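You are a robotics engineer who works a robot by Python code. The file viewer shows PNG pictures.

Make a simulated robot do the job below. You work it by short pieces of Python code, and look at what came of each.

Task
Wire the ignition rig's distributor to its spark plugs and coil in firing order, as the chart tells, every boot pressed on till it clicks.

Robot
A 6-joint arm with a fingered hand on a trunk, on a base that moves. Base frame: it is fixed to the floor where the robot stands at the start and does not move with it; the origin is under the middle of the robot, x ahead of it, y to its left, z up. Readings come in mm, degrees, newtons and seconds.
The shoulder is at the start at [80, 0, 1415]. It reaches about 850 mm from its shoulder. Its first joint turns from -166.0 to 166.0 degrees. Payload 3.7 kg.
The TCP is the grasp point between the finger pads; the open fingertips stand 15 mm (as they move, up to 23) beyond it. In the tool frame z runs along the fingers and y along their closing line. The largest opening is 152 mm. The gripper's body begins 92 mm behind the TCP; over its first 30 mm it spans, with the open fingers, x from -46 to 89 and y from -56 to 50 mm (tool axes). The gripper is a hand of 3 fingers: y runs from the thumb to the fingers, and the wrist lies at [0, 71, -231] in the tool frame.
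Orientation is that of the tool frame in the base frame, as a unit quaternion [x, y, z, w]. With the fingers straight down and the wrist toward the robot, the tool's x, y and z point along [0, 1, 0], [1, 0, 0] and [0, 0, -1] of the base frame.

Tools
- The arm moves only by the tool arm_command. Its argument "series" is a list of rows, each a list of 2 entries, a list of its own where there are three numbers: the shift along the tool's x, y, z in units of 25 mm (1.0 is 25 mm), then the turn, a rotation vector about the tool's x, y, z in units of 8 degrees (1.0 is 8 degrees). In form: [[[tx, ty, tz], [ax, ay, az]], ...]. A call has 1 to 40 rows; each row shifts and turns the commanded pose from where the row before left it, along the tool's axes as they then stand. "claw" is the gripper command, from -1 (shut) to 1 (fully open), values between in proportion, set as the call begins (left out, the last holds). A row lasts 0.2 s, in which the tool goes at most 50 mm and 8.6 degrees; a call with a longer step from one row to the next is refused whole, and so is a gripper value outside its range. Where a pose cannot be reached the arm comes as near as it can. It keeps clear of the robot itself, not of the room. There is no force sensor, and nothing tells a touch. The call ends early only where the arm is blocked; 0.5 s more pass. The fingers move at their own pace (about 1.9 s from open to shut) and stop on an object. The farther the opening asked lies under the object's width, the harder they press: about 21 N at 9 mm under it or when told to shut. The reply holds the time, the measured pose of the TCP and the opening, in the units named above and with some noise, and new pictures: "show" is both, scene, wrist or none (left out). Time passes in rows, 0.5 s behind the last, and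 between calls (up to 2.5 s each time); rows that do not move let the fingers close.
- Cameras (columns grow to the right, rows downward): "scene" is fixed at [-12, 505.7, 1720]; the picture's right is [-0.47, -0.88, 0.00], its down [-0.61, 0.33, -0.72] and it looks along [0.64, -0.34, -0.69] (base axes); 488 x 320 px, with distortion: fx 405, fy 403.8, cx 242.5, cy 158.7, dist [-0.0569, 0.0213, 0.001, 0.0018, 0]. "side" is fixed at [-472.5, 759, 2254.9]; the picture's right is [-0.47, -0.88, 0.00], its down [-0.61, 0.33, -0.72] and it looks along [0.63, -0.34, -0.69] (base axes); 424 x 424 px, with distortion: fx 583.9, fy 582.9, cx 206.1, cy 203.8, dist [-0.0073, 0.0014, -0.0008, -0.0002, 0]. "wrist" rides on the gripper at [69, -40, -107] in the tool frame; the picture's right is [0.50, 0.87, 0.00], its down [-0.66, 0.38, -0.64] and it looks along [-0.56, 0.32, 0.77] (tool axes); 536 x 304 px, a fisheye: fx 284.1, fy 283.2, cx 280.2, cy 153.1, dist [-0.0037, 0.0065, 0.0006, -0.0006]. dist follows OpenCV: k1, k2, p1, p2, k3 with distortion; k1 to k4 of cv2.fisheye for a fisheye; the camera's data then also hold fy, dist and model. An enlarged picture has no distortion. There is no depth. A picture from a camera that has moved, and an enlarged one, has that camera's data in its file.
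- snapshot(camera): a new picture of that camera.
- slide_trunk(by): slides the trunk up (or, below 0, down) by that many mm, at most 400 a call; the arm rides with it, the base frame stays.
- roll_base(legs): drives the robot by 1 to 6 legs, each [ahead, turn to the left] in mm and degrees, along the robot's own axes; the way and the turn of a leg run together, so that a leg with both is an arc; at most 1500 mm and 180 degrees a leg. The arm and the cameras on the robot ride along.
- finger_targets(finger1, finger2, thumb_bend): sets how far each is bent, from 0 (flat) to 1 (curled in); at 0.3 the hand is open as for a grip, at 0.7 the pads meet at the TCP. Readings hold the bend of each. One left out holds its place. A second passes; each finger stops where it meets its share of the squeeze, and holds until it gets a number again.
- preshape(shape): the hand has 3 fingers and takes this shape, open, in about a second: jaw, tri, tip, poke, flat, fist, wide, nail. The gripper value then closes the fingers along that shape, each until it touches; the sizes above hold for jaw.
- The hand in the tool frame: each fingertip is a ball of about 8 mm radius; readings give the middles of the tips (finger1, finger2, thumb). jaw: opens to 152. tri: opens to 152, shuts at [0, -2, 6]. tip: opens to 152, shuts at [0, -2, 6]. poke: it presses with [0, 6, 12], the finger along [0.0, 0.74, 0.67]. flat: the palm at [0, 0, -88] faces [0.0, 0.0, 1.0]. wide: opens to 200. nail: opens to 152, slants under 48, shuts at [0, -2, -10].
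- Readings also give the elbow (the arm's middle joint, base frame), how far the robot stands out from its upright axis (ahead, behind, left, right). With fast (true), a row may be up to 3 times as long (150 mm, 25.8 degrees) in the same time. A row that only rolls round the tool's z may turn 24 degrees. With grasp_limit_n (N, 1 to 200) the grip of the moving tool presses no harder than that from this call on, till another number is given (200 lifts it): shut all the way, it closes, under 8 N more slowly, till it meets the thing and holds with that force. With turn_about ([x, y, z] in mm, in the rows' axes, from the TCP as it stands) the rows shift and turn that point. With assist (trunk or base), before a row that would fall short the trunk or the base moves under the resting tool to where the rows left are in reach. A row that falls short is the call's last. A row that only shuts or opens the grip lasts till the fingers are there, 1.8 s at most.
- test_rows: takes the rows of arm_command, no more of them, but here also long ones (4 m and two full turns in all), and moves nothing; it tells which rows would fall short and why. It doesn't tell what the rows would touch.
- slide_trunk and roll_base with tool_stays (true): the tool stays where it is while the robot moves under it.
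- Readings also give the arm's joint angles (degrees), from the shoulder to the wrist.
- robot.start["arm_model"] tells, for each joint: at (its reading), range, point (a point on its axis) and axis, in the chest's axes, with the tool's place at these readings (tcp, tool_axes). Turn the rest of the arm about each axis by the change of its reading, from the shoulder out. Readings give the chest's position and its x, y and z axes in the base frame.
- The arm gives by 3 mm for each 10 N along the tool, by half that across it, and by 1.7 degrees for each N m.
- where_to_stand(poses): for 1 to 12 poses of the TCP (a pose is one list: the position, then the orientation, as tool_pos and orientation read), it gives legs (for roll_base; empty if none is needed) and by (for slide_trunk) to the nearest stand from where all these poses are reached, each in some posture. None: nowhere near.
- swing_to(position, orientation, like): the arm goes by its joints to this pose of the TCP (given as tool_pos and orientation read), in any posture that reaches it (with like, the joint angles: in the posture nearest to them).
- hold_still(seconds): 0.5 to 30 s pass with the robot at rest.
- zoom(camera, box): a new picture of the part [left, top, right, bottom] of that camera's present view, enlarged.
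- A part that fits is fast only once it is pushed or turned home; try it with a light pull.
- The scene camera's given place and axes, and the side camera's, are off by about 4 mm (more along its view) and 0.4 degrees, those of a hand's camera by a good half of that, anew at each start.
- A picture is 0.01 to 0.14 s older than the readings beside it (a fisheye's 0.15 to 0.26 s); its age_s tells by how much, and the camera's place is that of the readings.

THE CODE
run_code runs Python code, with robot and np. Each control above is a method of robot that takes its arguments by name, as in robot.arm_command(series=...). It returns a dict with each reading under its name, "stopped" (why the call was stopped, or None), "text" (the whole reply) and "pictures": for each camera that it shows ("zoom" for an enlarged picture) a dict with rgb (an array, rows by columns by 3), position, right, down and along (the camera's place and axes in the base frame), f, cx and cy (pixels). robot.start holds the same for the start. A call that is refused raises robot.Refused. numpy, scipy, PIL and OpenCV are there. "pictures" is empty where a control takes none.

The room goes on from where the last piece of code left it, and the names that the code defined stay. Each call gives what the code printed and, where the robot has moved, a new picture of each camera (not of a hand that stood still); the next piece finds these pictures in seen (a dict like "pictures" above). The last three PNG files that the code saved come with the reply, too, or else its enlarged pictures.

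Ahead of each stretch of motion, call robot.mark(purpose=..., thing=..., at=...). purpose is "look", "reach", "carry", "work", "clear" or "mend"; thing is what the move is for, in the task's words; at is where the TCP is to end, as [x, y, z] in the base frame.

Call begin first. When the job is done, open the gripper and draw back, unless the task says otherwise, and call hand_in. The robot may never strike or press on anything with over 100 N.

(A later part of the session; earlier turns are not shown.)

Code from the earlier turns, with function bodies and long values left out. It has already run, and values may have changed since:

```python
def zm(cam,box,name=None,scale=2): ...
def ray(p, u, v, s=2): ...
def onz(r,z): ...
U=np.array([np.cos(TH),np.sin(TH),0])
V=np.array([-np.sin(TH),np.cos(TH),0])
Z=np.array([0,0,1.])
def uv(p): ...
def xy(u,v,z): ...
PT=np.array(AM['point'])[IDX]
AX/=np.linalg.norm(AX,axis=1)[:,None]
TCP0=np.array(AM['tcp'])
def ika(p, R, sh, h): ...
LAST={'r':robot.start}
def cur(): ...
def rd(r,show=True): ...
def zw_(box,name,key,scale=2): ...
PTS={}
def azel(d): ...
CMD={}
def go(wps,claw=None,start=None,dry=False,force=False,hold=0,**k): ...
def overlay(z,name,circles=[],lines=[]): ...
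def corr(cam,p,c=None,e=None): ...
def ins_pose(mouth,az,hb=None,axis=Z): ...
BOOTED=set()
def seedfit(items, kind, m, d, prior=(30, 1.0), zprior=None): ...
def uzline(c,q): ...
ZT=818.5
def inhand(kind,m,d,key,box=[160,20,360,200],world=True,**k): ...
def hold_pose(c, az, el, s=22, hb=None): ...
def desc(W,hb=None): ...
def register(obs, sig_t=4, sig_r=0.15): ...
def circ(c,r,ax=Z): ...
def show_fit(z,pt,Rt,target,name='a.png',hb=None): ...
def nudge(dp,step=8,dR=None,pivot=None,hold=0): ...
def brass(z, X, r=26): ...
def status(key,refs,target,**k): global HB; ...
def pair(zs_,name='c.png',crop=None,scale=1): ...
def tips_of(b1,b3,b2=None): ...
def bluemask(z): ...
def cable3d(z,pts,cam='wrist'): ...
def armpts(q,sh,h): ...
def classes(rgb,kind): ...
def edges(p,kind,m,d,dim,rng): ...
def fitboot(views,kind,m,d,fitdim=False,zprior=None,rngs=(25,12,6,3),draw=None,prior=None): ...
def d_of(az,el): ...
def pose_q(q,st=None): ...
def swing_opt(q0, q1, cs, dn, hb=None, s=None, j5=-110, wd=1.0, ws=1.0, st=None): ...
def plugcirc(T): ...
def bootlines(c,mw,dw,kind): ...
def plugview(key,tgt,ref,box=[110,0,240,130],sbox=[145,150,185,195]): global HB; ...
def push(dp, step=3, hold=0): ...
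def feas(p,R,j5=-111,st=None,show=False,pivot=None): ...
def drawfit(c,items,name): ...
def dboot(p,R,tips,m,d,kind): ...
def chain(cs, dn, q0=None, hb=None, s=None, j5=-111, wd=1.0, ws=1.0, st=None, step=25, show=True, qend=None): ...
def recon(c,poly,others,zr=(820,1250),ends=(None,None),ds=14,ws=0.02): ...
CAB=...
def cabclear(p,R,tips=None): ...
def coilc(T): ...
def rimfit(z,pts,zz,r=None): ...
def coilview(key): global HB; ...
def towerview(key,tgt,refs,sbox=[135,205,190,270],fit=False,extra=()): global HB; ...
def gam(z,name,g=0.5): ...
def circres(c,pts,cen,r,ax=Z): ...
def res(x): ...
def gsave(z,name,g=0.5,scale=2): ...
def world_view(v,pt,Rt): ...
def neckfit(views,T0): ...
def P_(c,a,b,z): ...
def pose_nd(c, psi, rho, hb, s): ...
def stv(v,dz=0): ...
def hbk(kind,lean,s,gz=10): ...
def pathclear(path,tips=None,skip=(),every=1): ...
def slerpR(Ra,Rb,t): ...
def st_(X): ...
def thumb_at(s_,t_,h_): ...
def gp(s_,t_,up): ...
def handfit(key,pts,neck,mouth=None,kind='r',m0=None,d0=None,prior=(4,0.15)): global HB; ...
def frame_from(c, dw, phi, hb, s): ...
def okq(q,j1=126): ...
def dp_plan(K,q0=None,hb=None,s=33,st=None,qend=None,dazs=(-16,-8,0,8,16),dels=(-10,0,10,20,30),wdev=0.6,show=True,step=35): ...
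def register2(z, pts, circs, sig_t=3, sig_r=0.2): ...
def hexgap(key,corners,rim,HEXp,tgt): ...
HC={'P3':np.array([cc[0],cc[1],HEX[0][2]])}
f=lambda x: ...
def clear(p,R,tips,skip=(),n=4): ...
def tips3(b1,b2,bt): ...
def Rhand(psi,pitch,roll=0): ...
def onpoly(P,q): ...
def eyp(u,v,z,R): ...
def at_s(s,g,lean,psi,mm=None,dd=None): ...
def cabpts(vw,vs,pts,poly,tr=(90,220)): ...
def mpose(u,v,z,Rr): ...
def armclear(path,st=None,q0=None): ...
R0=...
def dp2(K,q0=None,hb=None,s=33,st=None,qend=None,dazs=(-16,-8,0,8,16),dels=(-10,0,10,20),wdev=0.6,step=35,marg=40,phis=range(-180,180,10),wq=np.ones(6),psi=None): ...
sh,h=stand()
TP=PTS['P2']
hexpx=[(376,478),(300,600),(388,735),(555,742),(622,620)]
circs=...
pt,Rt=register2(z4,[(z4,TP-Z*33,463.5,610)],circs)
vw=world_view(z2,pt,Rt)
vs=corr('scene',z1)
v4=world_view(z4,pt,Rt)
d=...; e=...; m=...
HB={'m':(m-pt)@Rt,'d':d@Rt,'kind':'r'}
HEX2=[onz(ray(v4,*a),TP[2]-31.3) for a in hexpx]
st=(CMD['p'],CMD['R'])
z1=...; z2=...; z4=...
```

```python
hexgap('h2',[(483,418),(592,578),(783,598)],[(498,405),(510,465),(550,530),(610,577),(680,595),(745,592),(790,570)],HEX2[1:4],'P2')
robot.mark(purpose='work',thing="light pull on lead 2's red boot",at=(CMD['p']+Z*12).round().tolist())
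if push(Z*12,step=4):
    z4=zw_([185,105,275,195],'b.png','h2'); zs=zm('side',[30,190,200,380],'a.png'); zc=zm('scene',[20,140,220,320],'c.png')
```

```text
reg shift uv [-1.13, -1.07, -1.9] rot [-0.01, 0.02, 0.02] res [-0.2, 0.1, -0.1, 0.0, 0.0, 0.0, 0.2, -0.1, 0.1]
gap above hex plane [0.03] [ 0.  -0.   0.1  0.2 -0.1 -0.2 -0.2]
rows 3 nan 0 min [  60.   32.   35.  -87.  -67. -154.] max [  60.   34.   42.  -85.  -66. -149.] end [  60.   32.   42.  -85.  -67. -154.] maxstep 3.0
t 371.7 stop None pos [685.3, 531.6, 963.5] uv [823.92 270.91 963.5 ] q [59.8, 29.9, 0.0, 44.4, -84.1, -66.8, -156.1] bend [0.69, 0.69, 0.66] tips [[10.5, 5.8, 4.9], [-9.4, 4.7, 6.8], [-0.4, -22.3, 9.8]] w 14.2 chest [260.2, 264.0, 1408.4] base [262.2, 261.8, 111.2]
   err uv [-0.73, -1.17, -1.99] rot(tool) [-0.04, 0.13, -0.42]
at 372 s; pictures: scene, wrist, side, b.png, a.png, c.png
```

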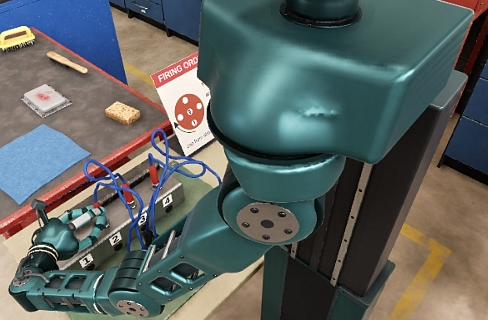

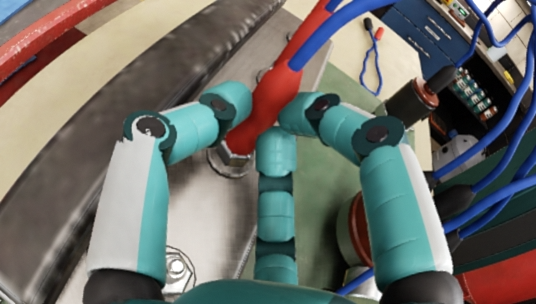

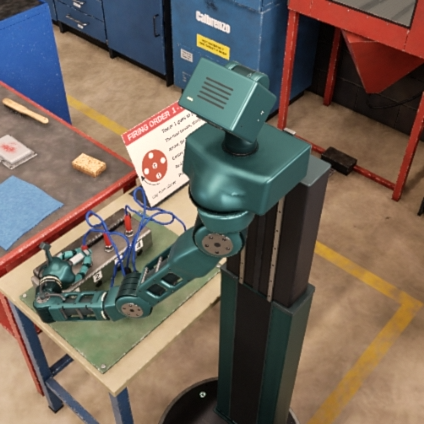

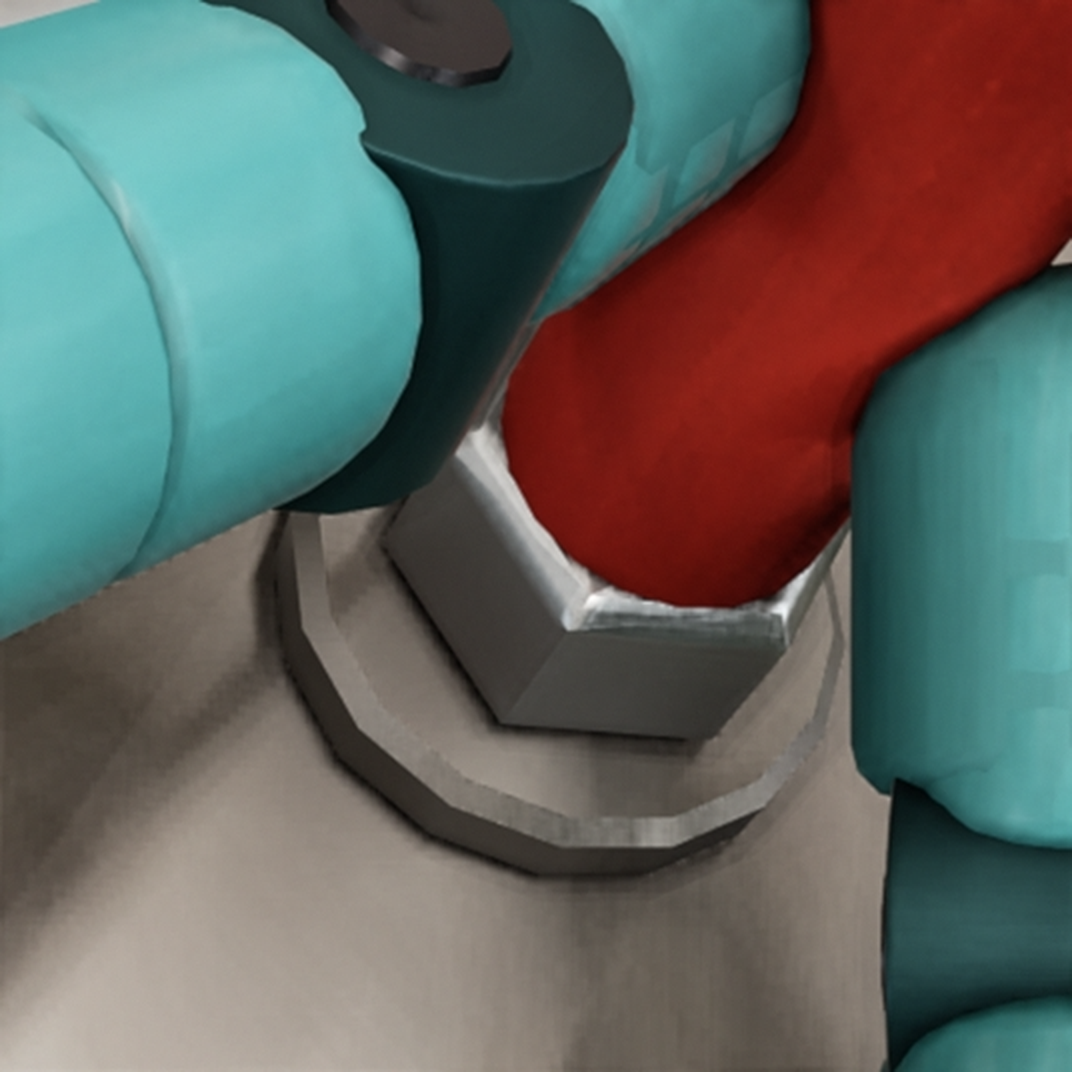

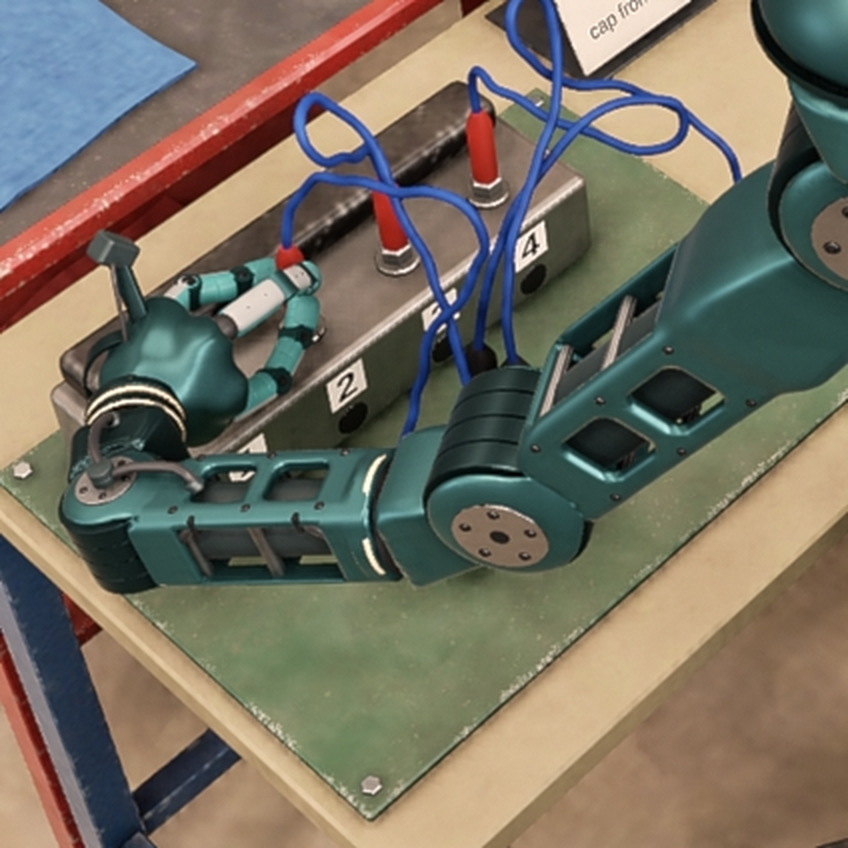

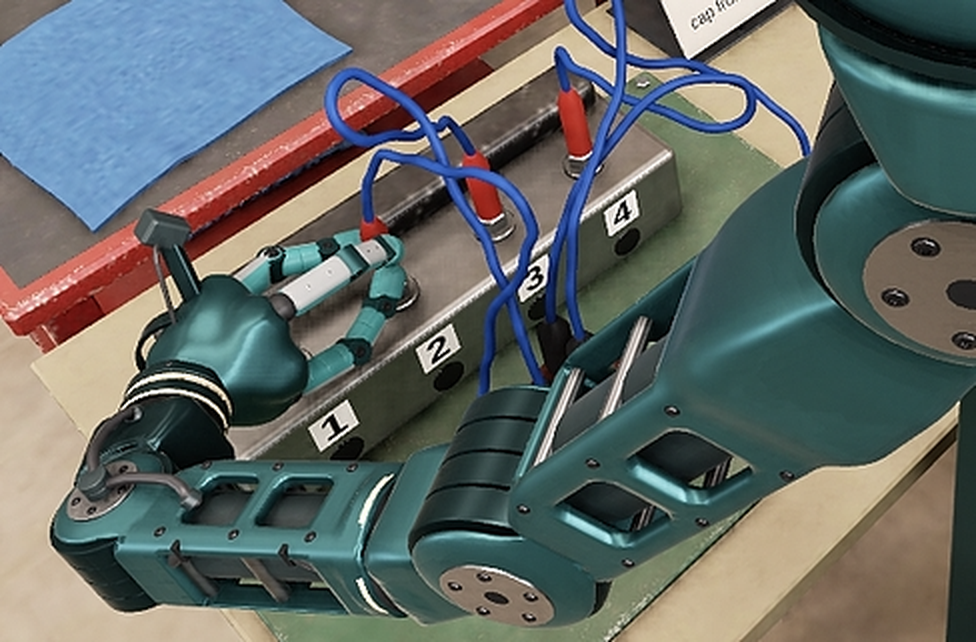

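```python
BOOTED.add('P2')
z2=zw_([230,0,536,304],'a.png','w0'); p,R=cur(); vw=world_view(z2,p,R); vC=corr('scene',zc); vS=corr('side',zs)
CAB['a']=recon(vC,[(369,220),(368,185),(382,155),(420,163),(455,172),(490,177),(520,200),(532,230),(520,275),(495,310),(490,350),(484,392)],[(vw,1.0),(vS,0.5)],zr=(880,1200),ends=(991,None),ws=0.03)
print(uv(CAB['a'][::2]).round().tolist())
overlay(vw,'a.png',[],[CAB['a']])
```

```text
length 315
[[833.0, 260.0, 992.0], [835.0, 253.0, 1012.0], [838.0, 242.0, 1026.0], [830.0, 230.0, 1032.0], [805.0, 225.0, 1040.0], [776.0, 221.0, 1052.0], [752.0, 216.0, 1061.0], [729.0, 212.0, 1066.0], [712.0, 211.0, 1062.0], [701.0, 214.0, 1050.0], [697.0, 223.0, 1036.0], [696.0, 234.0, 1022.0], [701.0, 245.0, 1006.0], [699.0, 256.0, 994.0], [692.0, 267.0, 982.0], [685.0, 278.0, 972.0]]
at 372 s; pictures: a.png
```

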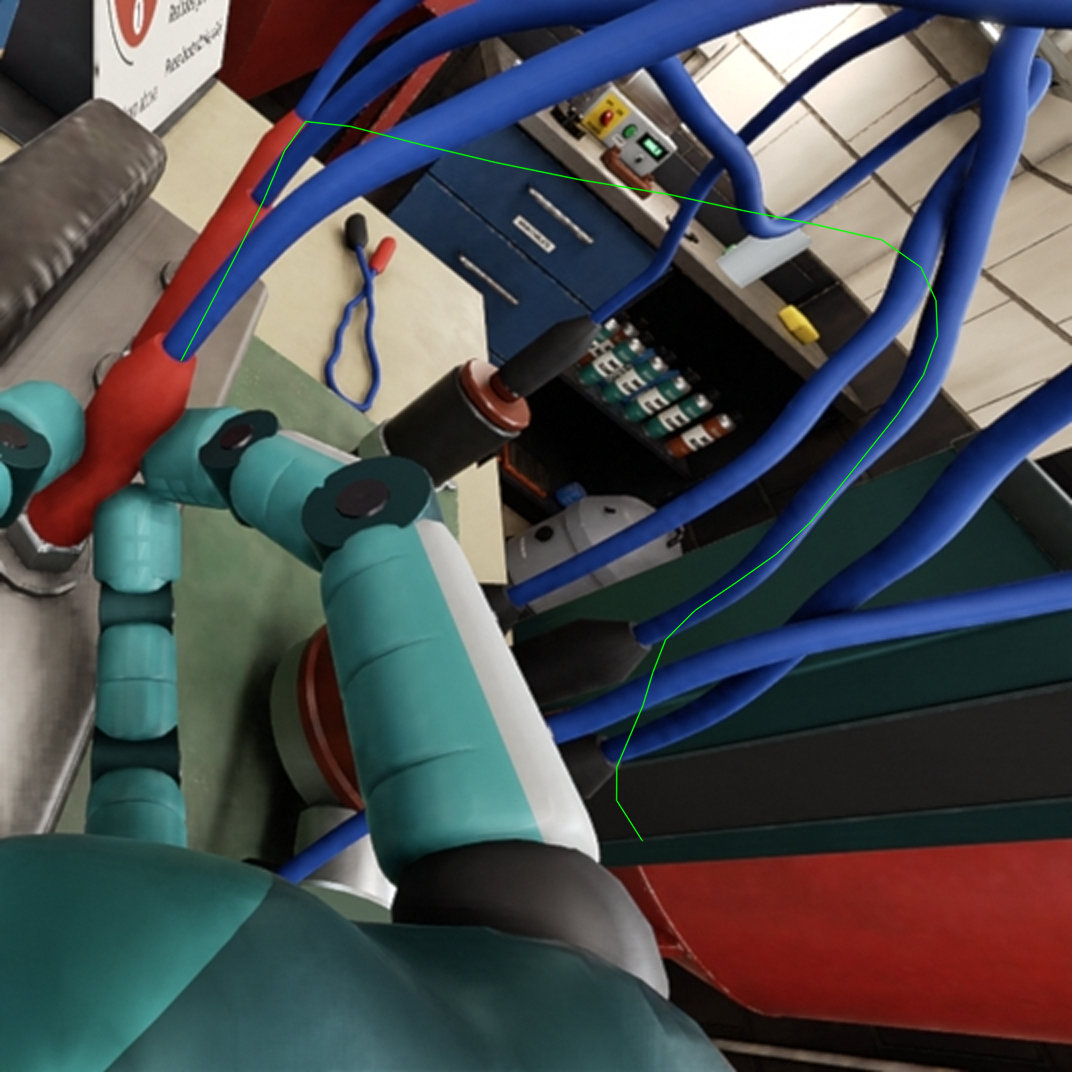

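```python
print('neck',[P_(vw,283,880,z_).round().tolist() for z_ in (860,875,890)])
print(AX[5],PT[5],TCP0,R0.T@AX[5],R0.T@(PT[5]-TCP0))
p,R=cur(); tpo=tips3(0.688,0.688,0.53); del CAB['a']
Rr=Rhand(-76,24,0); pr=xy(715,425,985)
w=[(p+R[:,1]*5-R[:,2]*6+Z*2,R,8),(p+R[:,1]*12-R[:,2]*32+Z*12,R,20),(xy(770,365,1000),slerpR(R,Rr,0.5),35),(pr,Rr,35)]
path=go(w,dry=True); print(pathclear(path,tpo,skip=('P2',)))
```

```text
neck [[696.0, 295.0, 860.0], [706.0, 300.0, 875.0], [717.0, 305.0, 890.0]]
[-0.64 -0.   -0.77] [ 543.9 -297.2 -197.8] [ 518.8 -297.5 -374.8] [ 0.   -0.64  0.77] [  -0.04   25.7  -176.92]
rows 8 nan 0 min [  37.   28.   44.  -84.  -87. -166.] max [  60.   30.   59.  -72.  -67. -156.] end [  37.   29.   58.  -72.  -87. -162.] maxstep 4.0
[('P1', (13.8, 0)), ('P2hex', (14.2, 0)), ('block', (18.5, 0)), ('cover', (23.4, 0)), ('P1hex', (26.0, 0)), ('chart', (44.0, 0)), ('P3', (67.7, 0))]
at 372 s; pictures: scene, wrist, side
```

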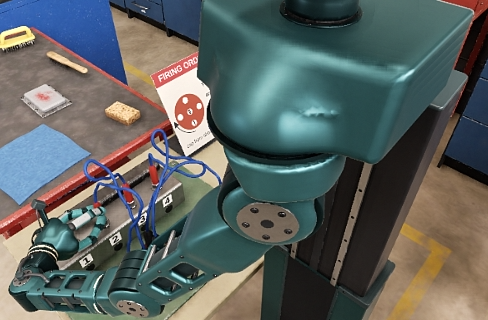

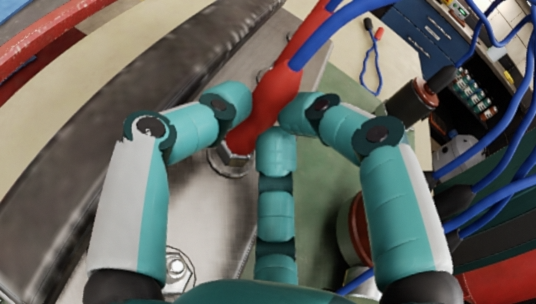

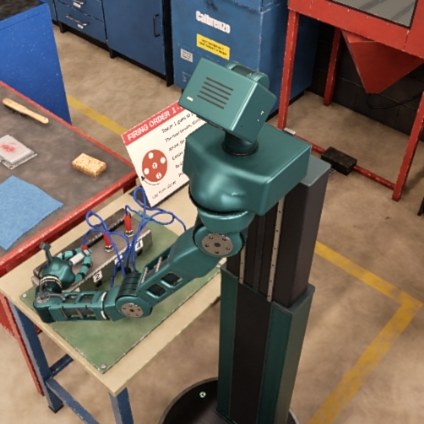

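```python
robot.mark(purpose='clear',thing="lead 2's red boot",at=pr.round().tolist())
r=rd(robot.finger_targets(thumb_bend=0.53))
if go(w):
    z2=zw_([150,0,400,250],'a.png','h1'); zs=zm('side',[60,210,190,340],'b.png'); zc=zm('scene',[70,150,220,310],'c.png')
```

```text
t 373.0 stop None pos [683.0, 531.2, 964.6] uv [821.62 271.31 964.6 ] q [59.9, 29.9, 0.0, 44.6, -84.2, -67.0, -156.3] bend [0.66, 0.69, 0.53] tips [[13.3, 8.3, 5.8], [-8.3, 6.0, 6.6], [-0.2, -46.3, 9.2]] w 40.7 chest [258.5, 262.9, 1408.4] base [262.2, 261.8, 111.2]
rows 7 nan 0 min [  37.   28.   44.  -84.  -87. -165.] max [  60.   30.   59.  -72.  -67. -156.] end [  37.   29.   58.  -72.  -87. -162.] maxstep 4.0
t 375.0 stop None pos [531.9, 637.1, 982.2] uv [714.8  421.76 982.2 ] q [37.2, 28.6, 0.0, 58.3, -72.1, -86.7, -161.3] bend [0.69, 0.7, 0.53] tips [[9.7, 4.4, 6.8], [-7.8, 3.9, 6.1], [0.2, -41.2, 6.3]] w 32.5 chest [259.6, 263.8, 1407.9] base [262.2, 261.8, 111.2]
   err uv [-0.2, -3.24, -2.8] rot(tool) [0.22, -0.27, 0.47]
at 375 s; pictures: scene, wrist, side, a.png, b.png, c.png
```

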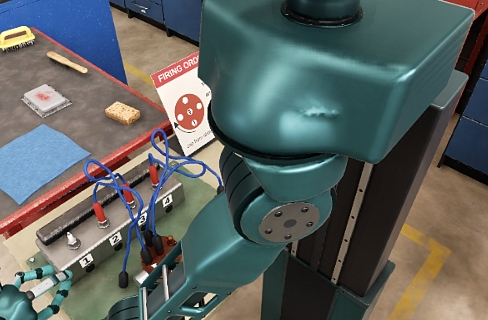

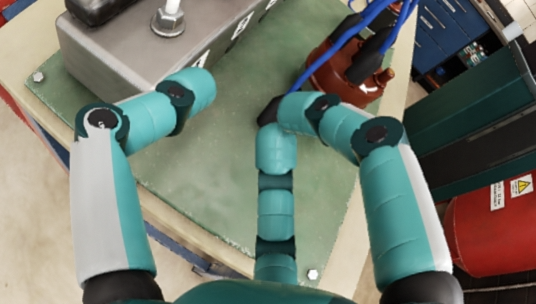

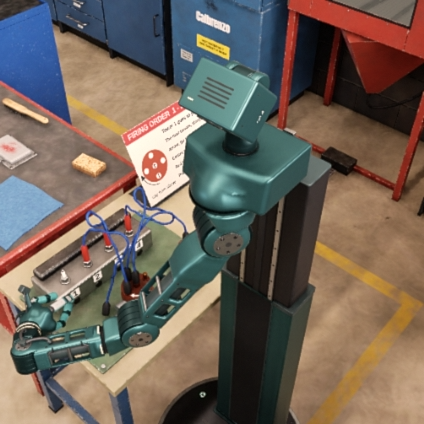

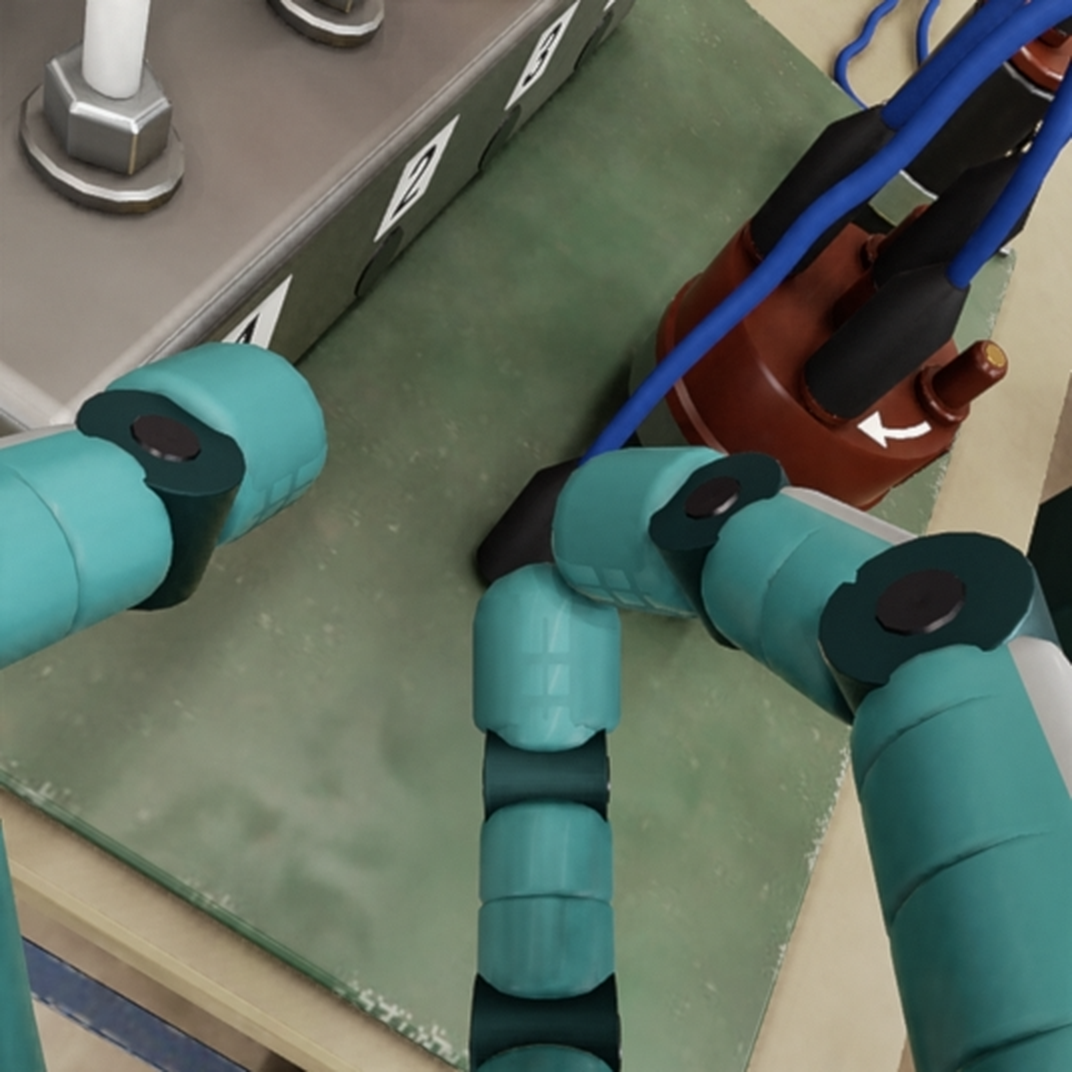

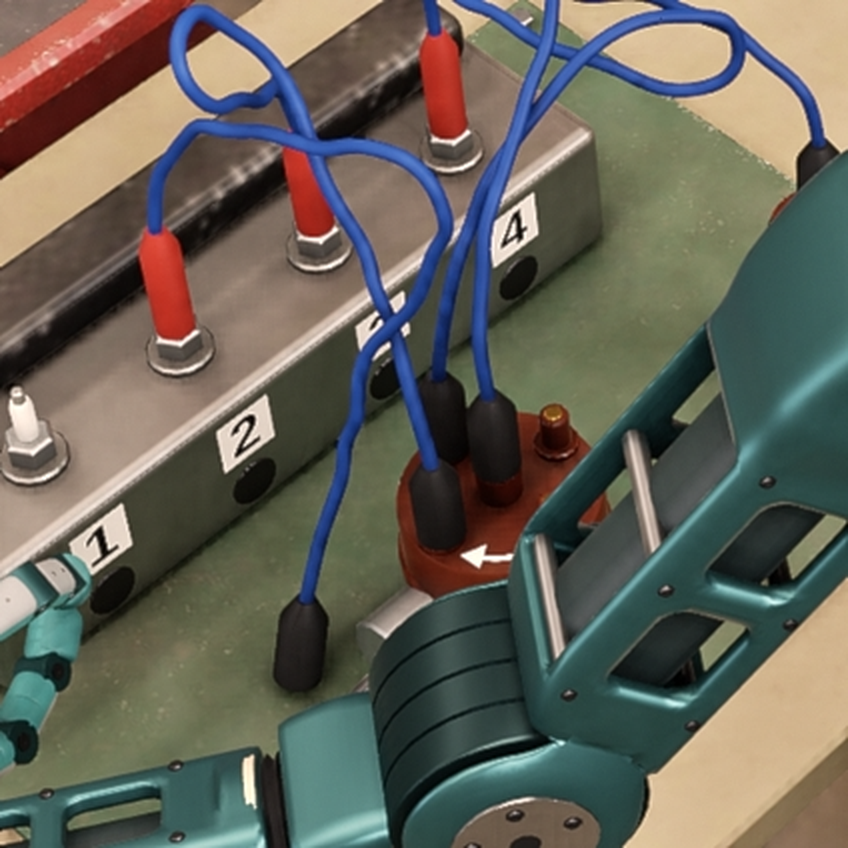

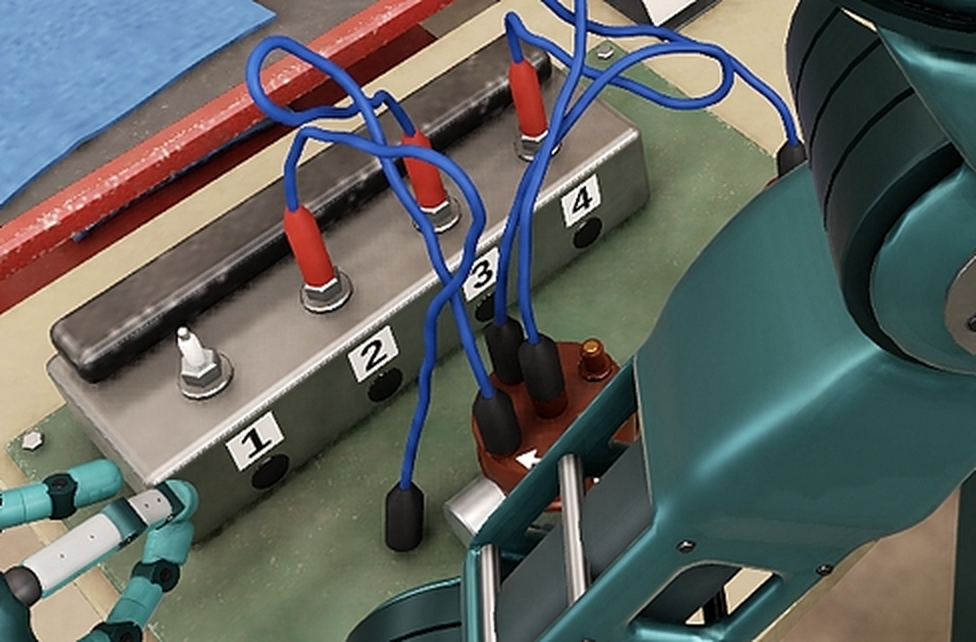

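```python
p,R=cur(); vw=world_view(z2,p,R); vC=corr('scene',zc); vS=corr('side',zs)
mK,dK,e=seedfit([(vw,[(476,560),(482,580),(510,510),(540,473),(578,460)],None,None),(vS,[(274,670),(282,686),(300,692),(320,684),(328,625),(279,620),(295,598),(320,604)],(308,597),None),(vC,[(385,535),(392,548),(405,551),(419,545),(424,505),(386,505),(398,486),(414,488)],(406,485),None)],'k',xy(690,325,828),Z)
print(uv(mK),azel(dK),uv(dK).round(2),e); drawfit(vw,[('k',mK,dK)],'a.png'); drawfit(vC,[('k',mK,dK)],'c.png')
CAB['a']=recon(vC,[(292,207),(290,175),(303,135),(335,138),(375,150),(420,155),(455,172),(478,215),(470,255),(455,285),(433,312),(430,360),(420,410),(412,450),(406,485)],[(vw,0.7),(vS,1.0)],zr=(860,1200),ends=(991,mK[2]+dK[2]*46.5),ws=0.05)
print(uv(CAB['a'][::2]).round().tolist())
tg=tips3(0.688,0.688,0.53)
for lean in (22,30):
  for psi in (-45,-30,-15,0,15):
    hb=hbk('k',lean,25,10); pg,Rg=ins_pose(mK,psi,hb,dK)
    print(lean,psi,[np.round(q).astype(int).tolist() for q in ika(pg,Rg,sh,h) if -115<q[4]<55],clear(pg,Rg,tg,n=3),'pitch',azel(Rg[:,2]))
for lean in (22,30):
  for psi in (35,45,55,65):
    hb=hbk('k',lean,25,10); hb['m'][1]=-11; pi,Ri=ins_pose(PTS['T2']-Z*19,psi,hb)
    print('T2',lean,psi,[np.round(q).astype(int).tolist() for q in ika(pi,Ri,sh,h) if -115<q[4]<55],clear(pi,Ri,tips3(0.688,0.688,0.6),skip=('T2',),n=4),cabclear(pi,Ri,tg))
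```

```text
[704.77 313.68 832.35] (-94.1, 76.3) [-0.02 -0.24  0.97] 0.65
length 410
[[835.0, 261.0, 992.0], [839.0, 255.0, 1008.0], [839.0, 246.0, 1024.0], [831.0, 237.0, 1036.0], [811.0, 230.0, 1044.0], [787.0, 226.0, 1052.0], [766.0, 221.0, 1060.0], [747.0, 215.0, 1064.0], [726.0, 213.0, 1070.0], [708.0, 214.0, 1070.0], [693.0, 219.0, 1064.0], [687.0, 226.0, 1054.0], [688.0, 234.0, 1038.0], [693.0, 243.0, 1022.0], [701.0, 252.0, 1002.0], [701.0, 259.0, 986.0], [700.0, 266.0, 968.0], [702.0, 274.0, 948.0], [703.0, 281.0, 928.0], [704.0, 289.0, 908.0], [704.0, 297.0, 888.0]]
22 -45 [[50, -12, 87, -84, -38, -145], [50, -12, 87, 96, 38, 35]] {'vac': -6.6, 'board': 4.8, 'cap': 9.8} pitch (-38.8, -30.4)
22 -30 [[61, -19, 88, -120, -16, -118], [61, -19, 88, 60, 16, 62]] {'vac': -7.2, 'cap': 1.6, 'board': 2.4} pitch (-23.5, -27.3)
22 -15 [[83, -20, 85, 123, -26, -14], [83, -20, 85, -57, 26, 166]] {'cap': -10.0, 'T3': -9.0, 'vac': -5.5} pitch (-8.9, -23.9)
22 0 [[106, -16, 79, 99, -59, -4]] {'cap': -19.2, 'T3': -17.9, 'board': -4.6} pitch (5.2, -20.4)
22 15 [[118, -8, 69, 89, -83, -7]] {'cap': -22.6, 'T3': -14.1, 'T1': -8.4} pitch (19.1, -17.1)
30 -45 [[55, -14, 95, 114, 32, 19], [55, -14, 95, -66, -32, -161]] {'vac': -4.9, 'cap': 6.6, 'T3': 7.6} pitch (-36.6, -38.2)
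30 -30 [[68, -20, 95, 128, 5, -2], [68, -20, 95, -52, -5, 178]] {'vac': -8.7, 'cap': -3.5, 'T3': -2.6} pitch (-21.1, -35.0)
30 -15 [[88, -21, 93, 93, -29, 21], [88, -21, 93, -87, 29, -159]] {'cap': -12.7, 'T3': -10.8, 'vac': -10.3} pitch (-6.5, -31.6)
30 0 [[107, -17, 87, 87, -60, 14]] {'T3': -18.9, 'cap': -17.5, 'vac': -8.7} pitch (7.5, -28.1)
30 15 [[118, -9, 78, 82, -83, 6]] {'cap': -21.6, 'T1': -15.7, 'T3': -13.0} pitch (21.1, -24.8)
T2 22 35 [] {'TC': 6.8, 'T1': 10.8, 'cap': 11.1, 'T4': 33.3} {'e': 43, 'b': 31, 'd': 43, 'a': 75}
T2 22 45 [] {'TC': 9.8, 'cap': 11.0, 'T1': 14.2, 'T4': 32.5} {'e': 40, 'b': 34, 'd': 48, 'a': 80}
T2 22 55 [] {'cap': 10.6, 'TC': 12.8, 'coil': 14.6, 'T1': 17.0} {'e': 37, 'b': 17, 'd': 53, 'a': 82}
T2 22 65 [] {'coil': -4.5, 'cap': 10.2, 'can': 15.0, 'TC': 15.8} {'e': 27, 'b': -6, 'd': 58, 'a': 79}
T2 30 35 [] {'TC': 6.6, 'T1': 11.9, 'cap': 12.9, 'T4': 33.1} {'e': 41, 'b': 30, 'd': 43, 'a': 74}
T2 30 45 [] {'TC': 9.6, 'cap': 12.8, 'T1': 14.6, 'T4': 31.1} {'e': 38, 'b': 33, 'd': 48, 'a': 79}
T2 30 55 [] {'cap': 12.5, 'TC': 12.6, 'T1': 17.2, 'coil': 23.2} {'e': 26, 'b': 25, 'd': 53, 'a': 78}
T2 30 65 [] {'coil': 7.6, 'cap': 12.1, 'TC': 15.5, 'T1': 19.9} {'e': 12, 'b': 7, 'd': 58, 'a': 75}
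at 375 s; pictures: a.png, c.png
```

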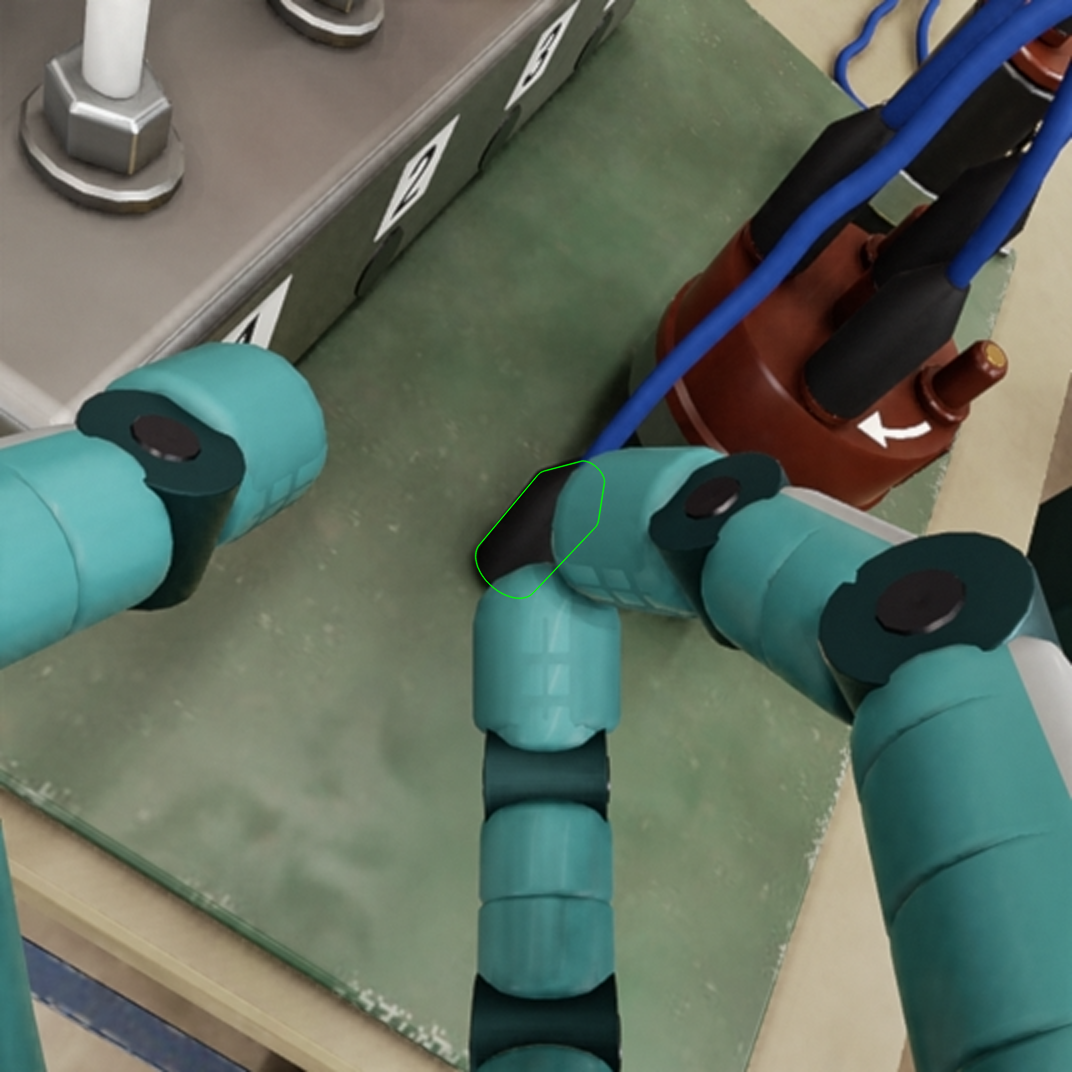

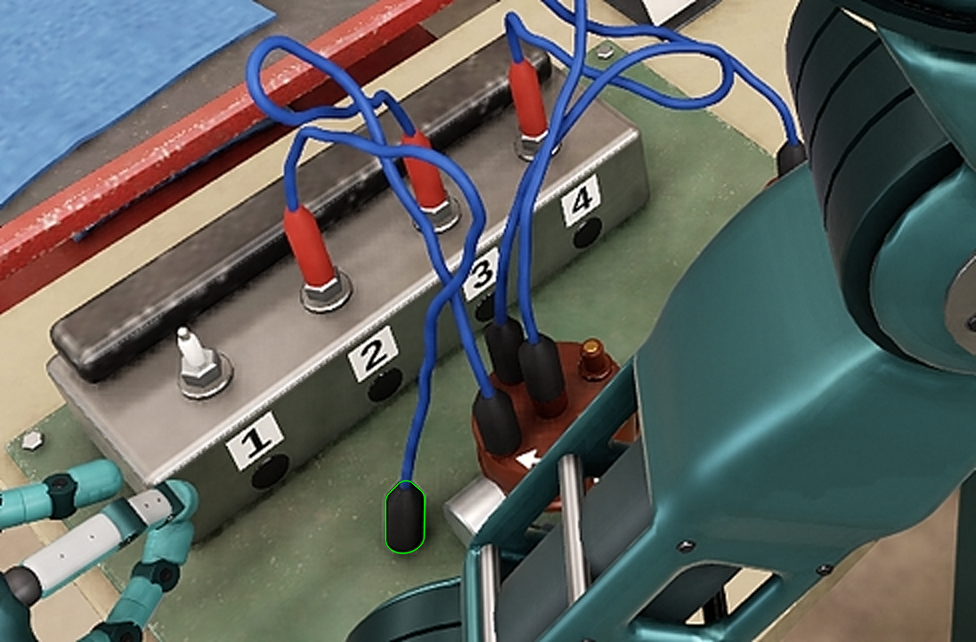

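```python
mb=mK-Z*3
for lean in (20,26,32):
  for psi in (-75,-85,-95):
    hb=hbk('k',lean,25,10); hb['m'][1]=-14.5; pg,Rg=ins_pose(mb,psi,hb,dK)
    print(lean,psi,[np.round(q).astype(int).tolist() for q in ika(pg,Rg,sh,h) if q[4]<0],[np.round(q).astype(int).tolist() for q in ika(pg,Rg,sh+Z*58,h) if q[4]<0],clear(pg,Rg,tg,n=3))
for lean in (20,26,32):
  for psi in (32,42):
    hb=hbk('k',lean,25,10); hb['m'][1]=-11
    for v in (-130,-200,-260):
        o=[]
        for z_ in (15,-27):
            pi,Ri=ins_pose(PTS['T2']+Z*z_,psi,hb); o.append([np.round(q).astype(int).tolist() for q in ika(pi,Ri,xy(343,v,1475),h) if q[4]>0])
        print('T2',lean,psi,v,o)
```

```text
20 -75 [[46, 8, 67, -72, -71, -146]] [[46, 16, 41, -79, -66, -127]] {'vac': -5.4, 'board': 5.9, 'table': 11.9}
20 -85 [[48, 16, 57, -69, -78, -143]] [] {'vac': -1.5, 'board': 7.4, 'table': 13.4}
20 -95 [[50, 26, 43, -66, -82, -137]] [] {'vac': 2.3, 'board': 8.8, 'table': 14.8}
26 -75 [[48, 5, 76, -66, -68, -150]] [[48, 10, 55, -73, -63, -134]] {'vac': -7.0, 'board': 9.2, 'table': 15.2}
26 -85 [[49, 13, 67, -64, -76, -146]] [[49, 19, 43, -69, -69, -130]] {'vac': -3.0, 'board': 10.7, 'table': 16.7}
26 -95 [[51, 21, 56, -62, -82, -142]] [] {'vac': 0.8, 'board': 12.0, 'table': 18.0}
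32 -75 [[50, 3, 83, -60, -66, -153]] [[50, 7, 65, -66, -59, -139]] {'vac': -8.8, 'board': 12.5, 'table': 18.5}
32 -85 [[51, 10, 76, -59, -74, -149]] [[51, 14, 56, -63, -67, -135]] {'vac': -4.9, 'board': 14.0, 'table': 20.0}
32 -95 [[53, 17, 66, -57, -81, -145]] [[53, 22, 44, -61, -72, -130]] {'vac': -0.7, 'board': 15.2, 'table': 21.2}
T2 20 32 -130 [[[55, -12, 93, -102, 37, -163]], [[55, -10, 81, -90, 36, -179]]]
T2 20 32 -200 [[[43, -5, 85, -106, 25, -156]], [[43, -2, 73, -84, 24, -180]]]
T2 20 32 -260 [[[36, 4, 76, -108, 18, -153]], [[36, 7, 62, -74, 18, 171]]]
T2 20 42 -130 [[[65, -10, 90, -102, 56, -168]], [[65, -7, 78, -96, 55, -180]]]
T2 20 42 -200 [[[52, -3, 84, -102, 43, -164]], [[52, 0, 71, -91, 42, -179]]]
T2 20 42 -260 [[[43, 4, 75, -102, 35, -163]], [[43, 8, 61, -86, 34, 178]]]
T2 26 32 -130 [[[56, -12, 97, -115, 41, -146]], [[56, -10, 86, -104, 38, -160]]]
T2 26 32 -200 [[[44, -4, 90, -123, 31, -135]], [[44, -2, 78, -107, 26, -154]]]
T2 26 32 -260 [[[36, 4, 81, -129, 24, -128]], [[36, 7, 68, -106, 19, -153]]]
T2 26 42 -130 [[[65, -9, 95, -111, 59, -155]], [[65, -7, 83, -105, 56, -166]]]
T2 26 42 -200 [[[52, -2, 88, -113, 47, -149]], [[52, 0, 76, -104, 43, -162]]]
T2 26 42 -260 [[[43, 5, 80, -115, 39, -146]], [[43, 7, 67, -102, 35, -162]]]
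T2 32 32 -130 [[[56, -10, 101, -125, 47, -132]], [[56, -9, 91, -117, 42, -144]]]
T2 32 32 -200 [[[44, -3, 93, -133, 38, -121]], [[44, -1, 83, -122, 32, -134]]]
T2 32 32 -260 [[[37, 5, 84, -139, 32, -114]], [[37, 7, 73, -126, 25, -129]]]
T2 32 42 -130 [[[64, -8, 98, -118, 62, -144]], [[64, -6, 88, -113, 58, -153]]]
T2 32 42 -200 [[[52, -1, 92, -122, 52, -137]], [[52, 1, 81, -115, 47, -148]]]
T2 32 42 -260 [[[44, 6, 83, -125, 44, -132]], [[44, 8, 71, -115, 39, -145]]]
at 375 s; pictures: none, as the robot has not moved
```

```python
zl=zm('side',[0,230,330,424],'a.png'); zl2=zm('side',[200,180,340,320],'b.png')
print(uv(np.array([262.2,261.8,0])),uv(np.array([393.3,-80.9,0])),LAST['r']['stands out'])
vl=corr('side',zl)
cs=[uv(x) for x in []]
overlay(vl,'a.png',[],[circ(np.array([262.2,261.8,z_]),r_) for z_,r_ in ((0,265),(250,265))]+[[xy(u_,v_,0),xy(u_,v_,780)] for u_,v_ in ((545,430),(545,-440))])
```

```text
[334.83 158.68   0.  ] [ 343.37 -208.15    0.  ] [496.0, 268.0, 304.0, 459.0]
at 375 s; pictures: b.png, a.png
```

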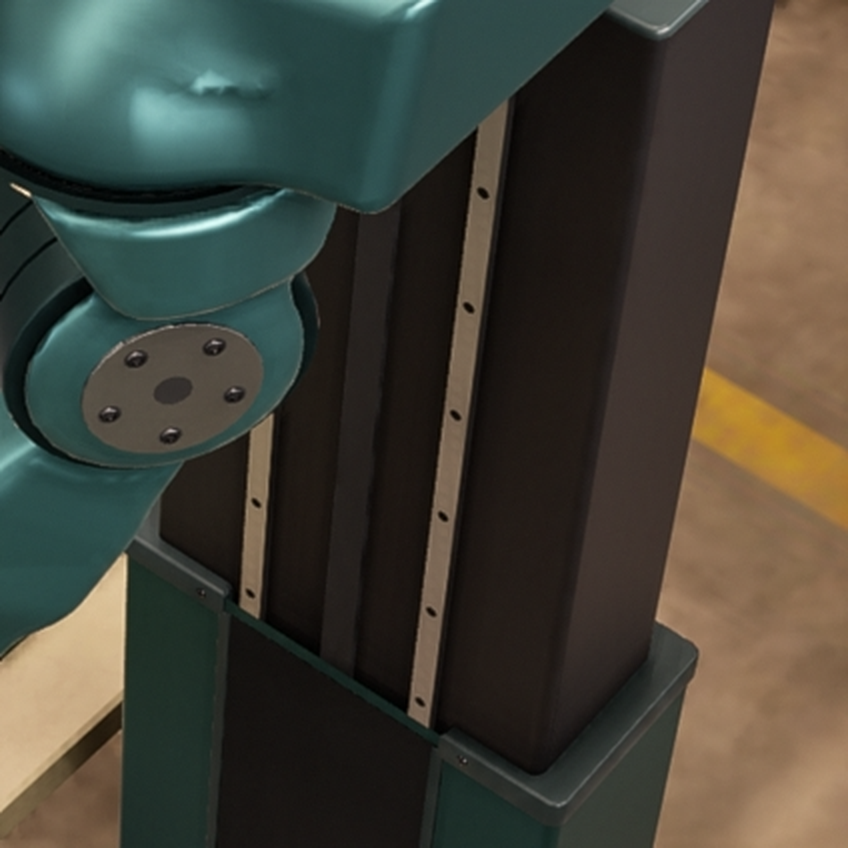

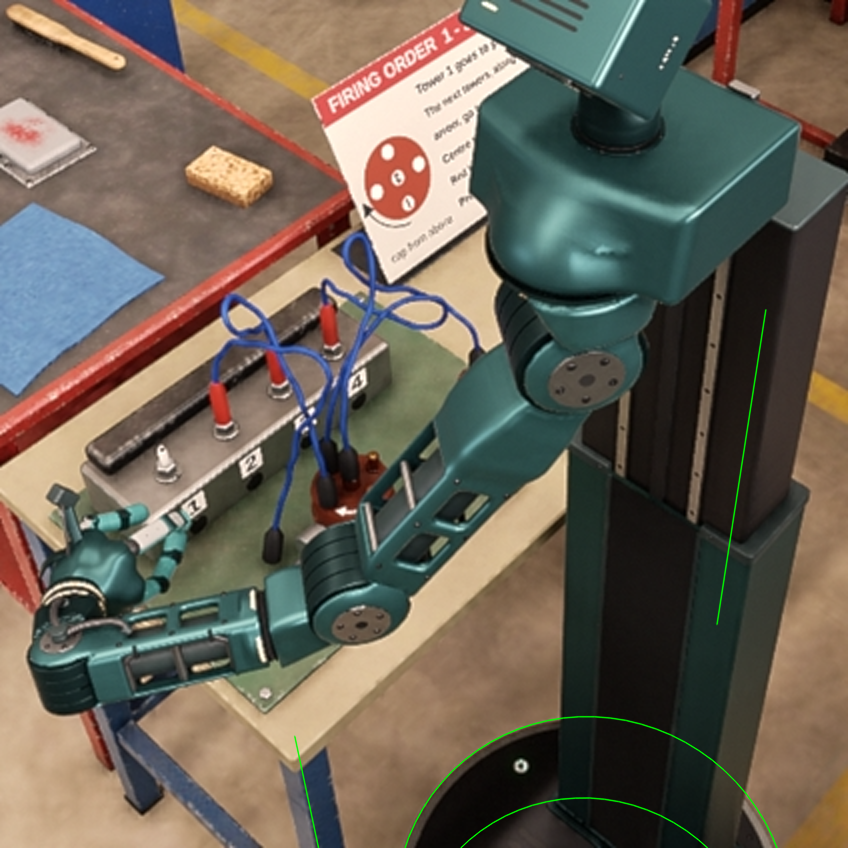

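```python
zl=zm('side',[85,360,165,424],'a.png'); vl=corr('side',zl); print(np.asarray(zl['rgb']).shape)
```

```text
(424, 424, 3)
at 375 s; pictures: a.png
```

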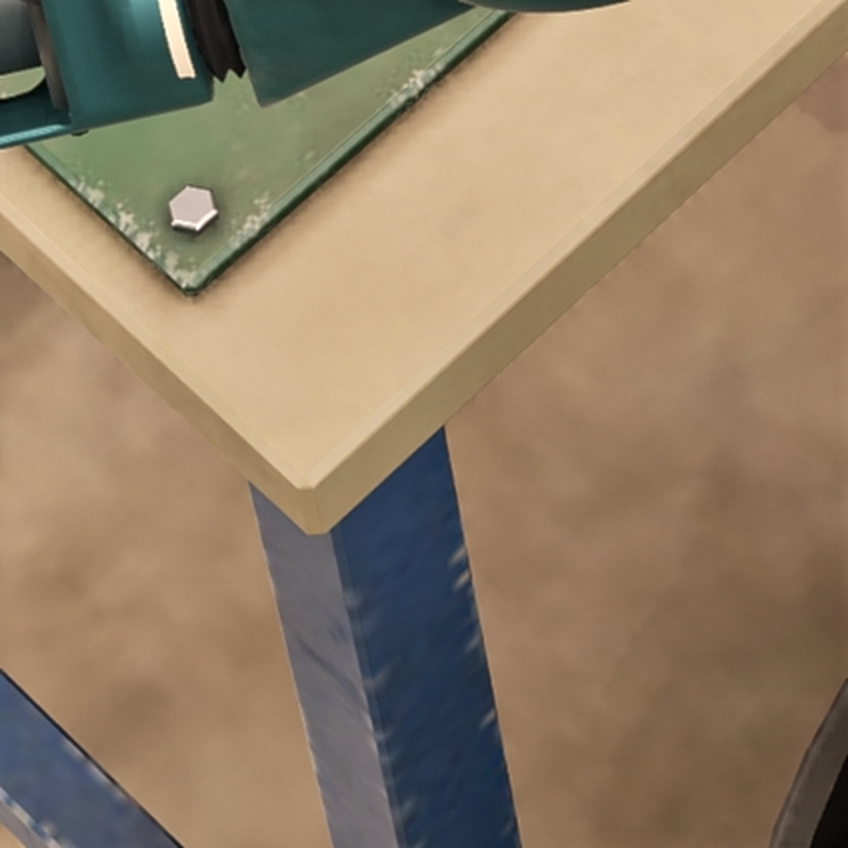

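```python
print('corner',P_(vl,308,487,ZT))
def onu(a,b,u_):
    o,dd=ray(vl,a,b); o,dd=uv(o),uv(dd); return (o+dd*(u_-o[0])/dd[0]).round()
def onv(a,b,v_):
    o,dd=ray(vl,a,b); o,dd=uv(o),uv(dd); return (o+dd*(v_-o[1])/dd[1]).round()
for u_ in (520,530,540,550,560):
    c=onu(372,700,u_); print(u_,'front corner',c,'inner',onu(492,700,u_),'far',onv(298,700,c[1]))
```

```text
corner [504.86 461.29 818.5 ]
520 front corner [520. 447. 664.] inner [520. 410. 609.] far [559. 447. 613.]
530 front corner [530. 441. 642.] inner [530. 403. 585.] far [569. 441. 590.]
540 front corner [540. 435. 620.] inner [540. 397. 562.] far [580. 435. 566.]
550 front corner [550. 429. 597.] inner [550. 390. 539.] far [590. 429. 543.]
560 front corner [560. 423. 575.] inner [560. 384. 516.] far [601. 423. 520.]
at 375 s; pictures: none, as the robot has not moved
```

```python
hb=hbk('k',28,25,10); hb['m'][1]=-13.5; pg,Rg=ins_pose(mb,-97,hb,dK)
ppre=pg-Rg[:,2]*42+Rg[:,1]*5.5
p,R=cur(); w=[(ppre,Rg,28)]
path=go(w,dry=True); print(pathclear(path)); print(clear(pg,Rg,tg,n=5),armclear(path))
robot.mark(purpose='reach',thing="lead 2's black boot",at=pg.round().tolist())
if path and min(v[0] for k,v in pathclear(path))>5 and go(w):
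    z2=zw_([150,0,370,220],'a.png','h1'); gam(z2,'a.png',0.65); zc=zm('scene',[95,245,160,305],'c.png')
```

```text
rows 5 nan 0 min [  37.   23.   59.  -72.  -88. -162.] max [  49.   28.   60.  -59.  -87. -144.] end [  49.   23.   60.  -59.  -88. -144.] maxstep 4.0
[('block', (23.5, 5)), ('cab_a', (31, 5)), ('vac', (36.7, 5)), ('board', (41.5, 5)), ('chart', (44.0, 0)), ('table', (47.5, 5)), ('P1hex', (55.3, 5))]
{'vac': 1.0, 'board': 13.3, 'table': 19.3, 'block': 20.1, 'cap': 32.6} [('table', (169, 5)), ('d', (194, 5)), ('a', (197, 5)), ('b', (214, 5))]
rows 5 nan 0 min [  37.   23.   59.  -72.  -88. -162.] max [  49.   28.   60.  -59.  -87. -144.] end [  49.   23.   60.  -59.  -88. -144.] maxstep 4.0
t 376.5 stop None pos [532.8, 562.8, 889.1] uv [690.72 351.46 889.1 ] q [49.1, 24.1, 0.0, 59.0, -58.4, -87.6, -144.0] bend [0.69, 0.7, 0.53] tips [[9.7, 4.4, 6.8], [-7.8, 3.9, 6.1], [0.2, -41.2, 6.3]] w 32.5 chest [259.7, 263.8, 1407.9] base [262.2, 261.8, 111.2]
   err uv [0.08, 2.93, 0.62] rot(tool) [-0.29, -0.37, -0.36]
at 376 s; pictures: scene, wrist, side, a.png, c.png
```

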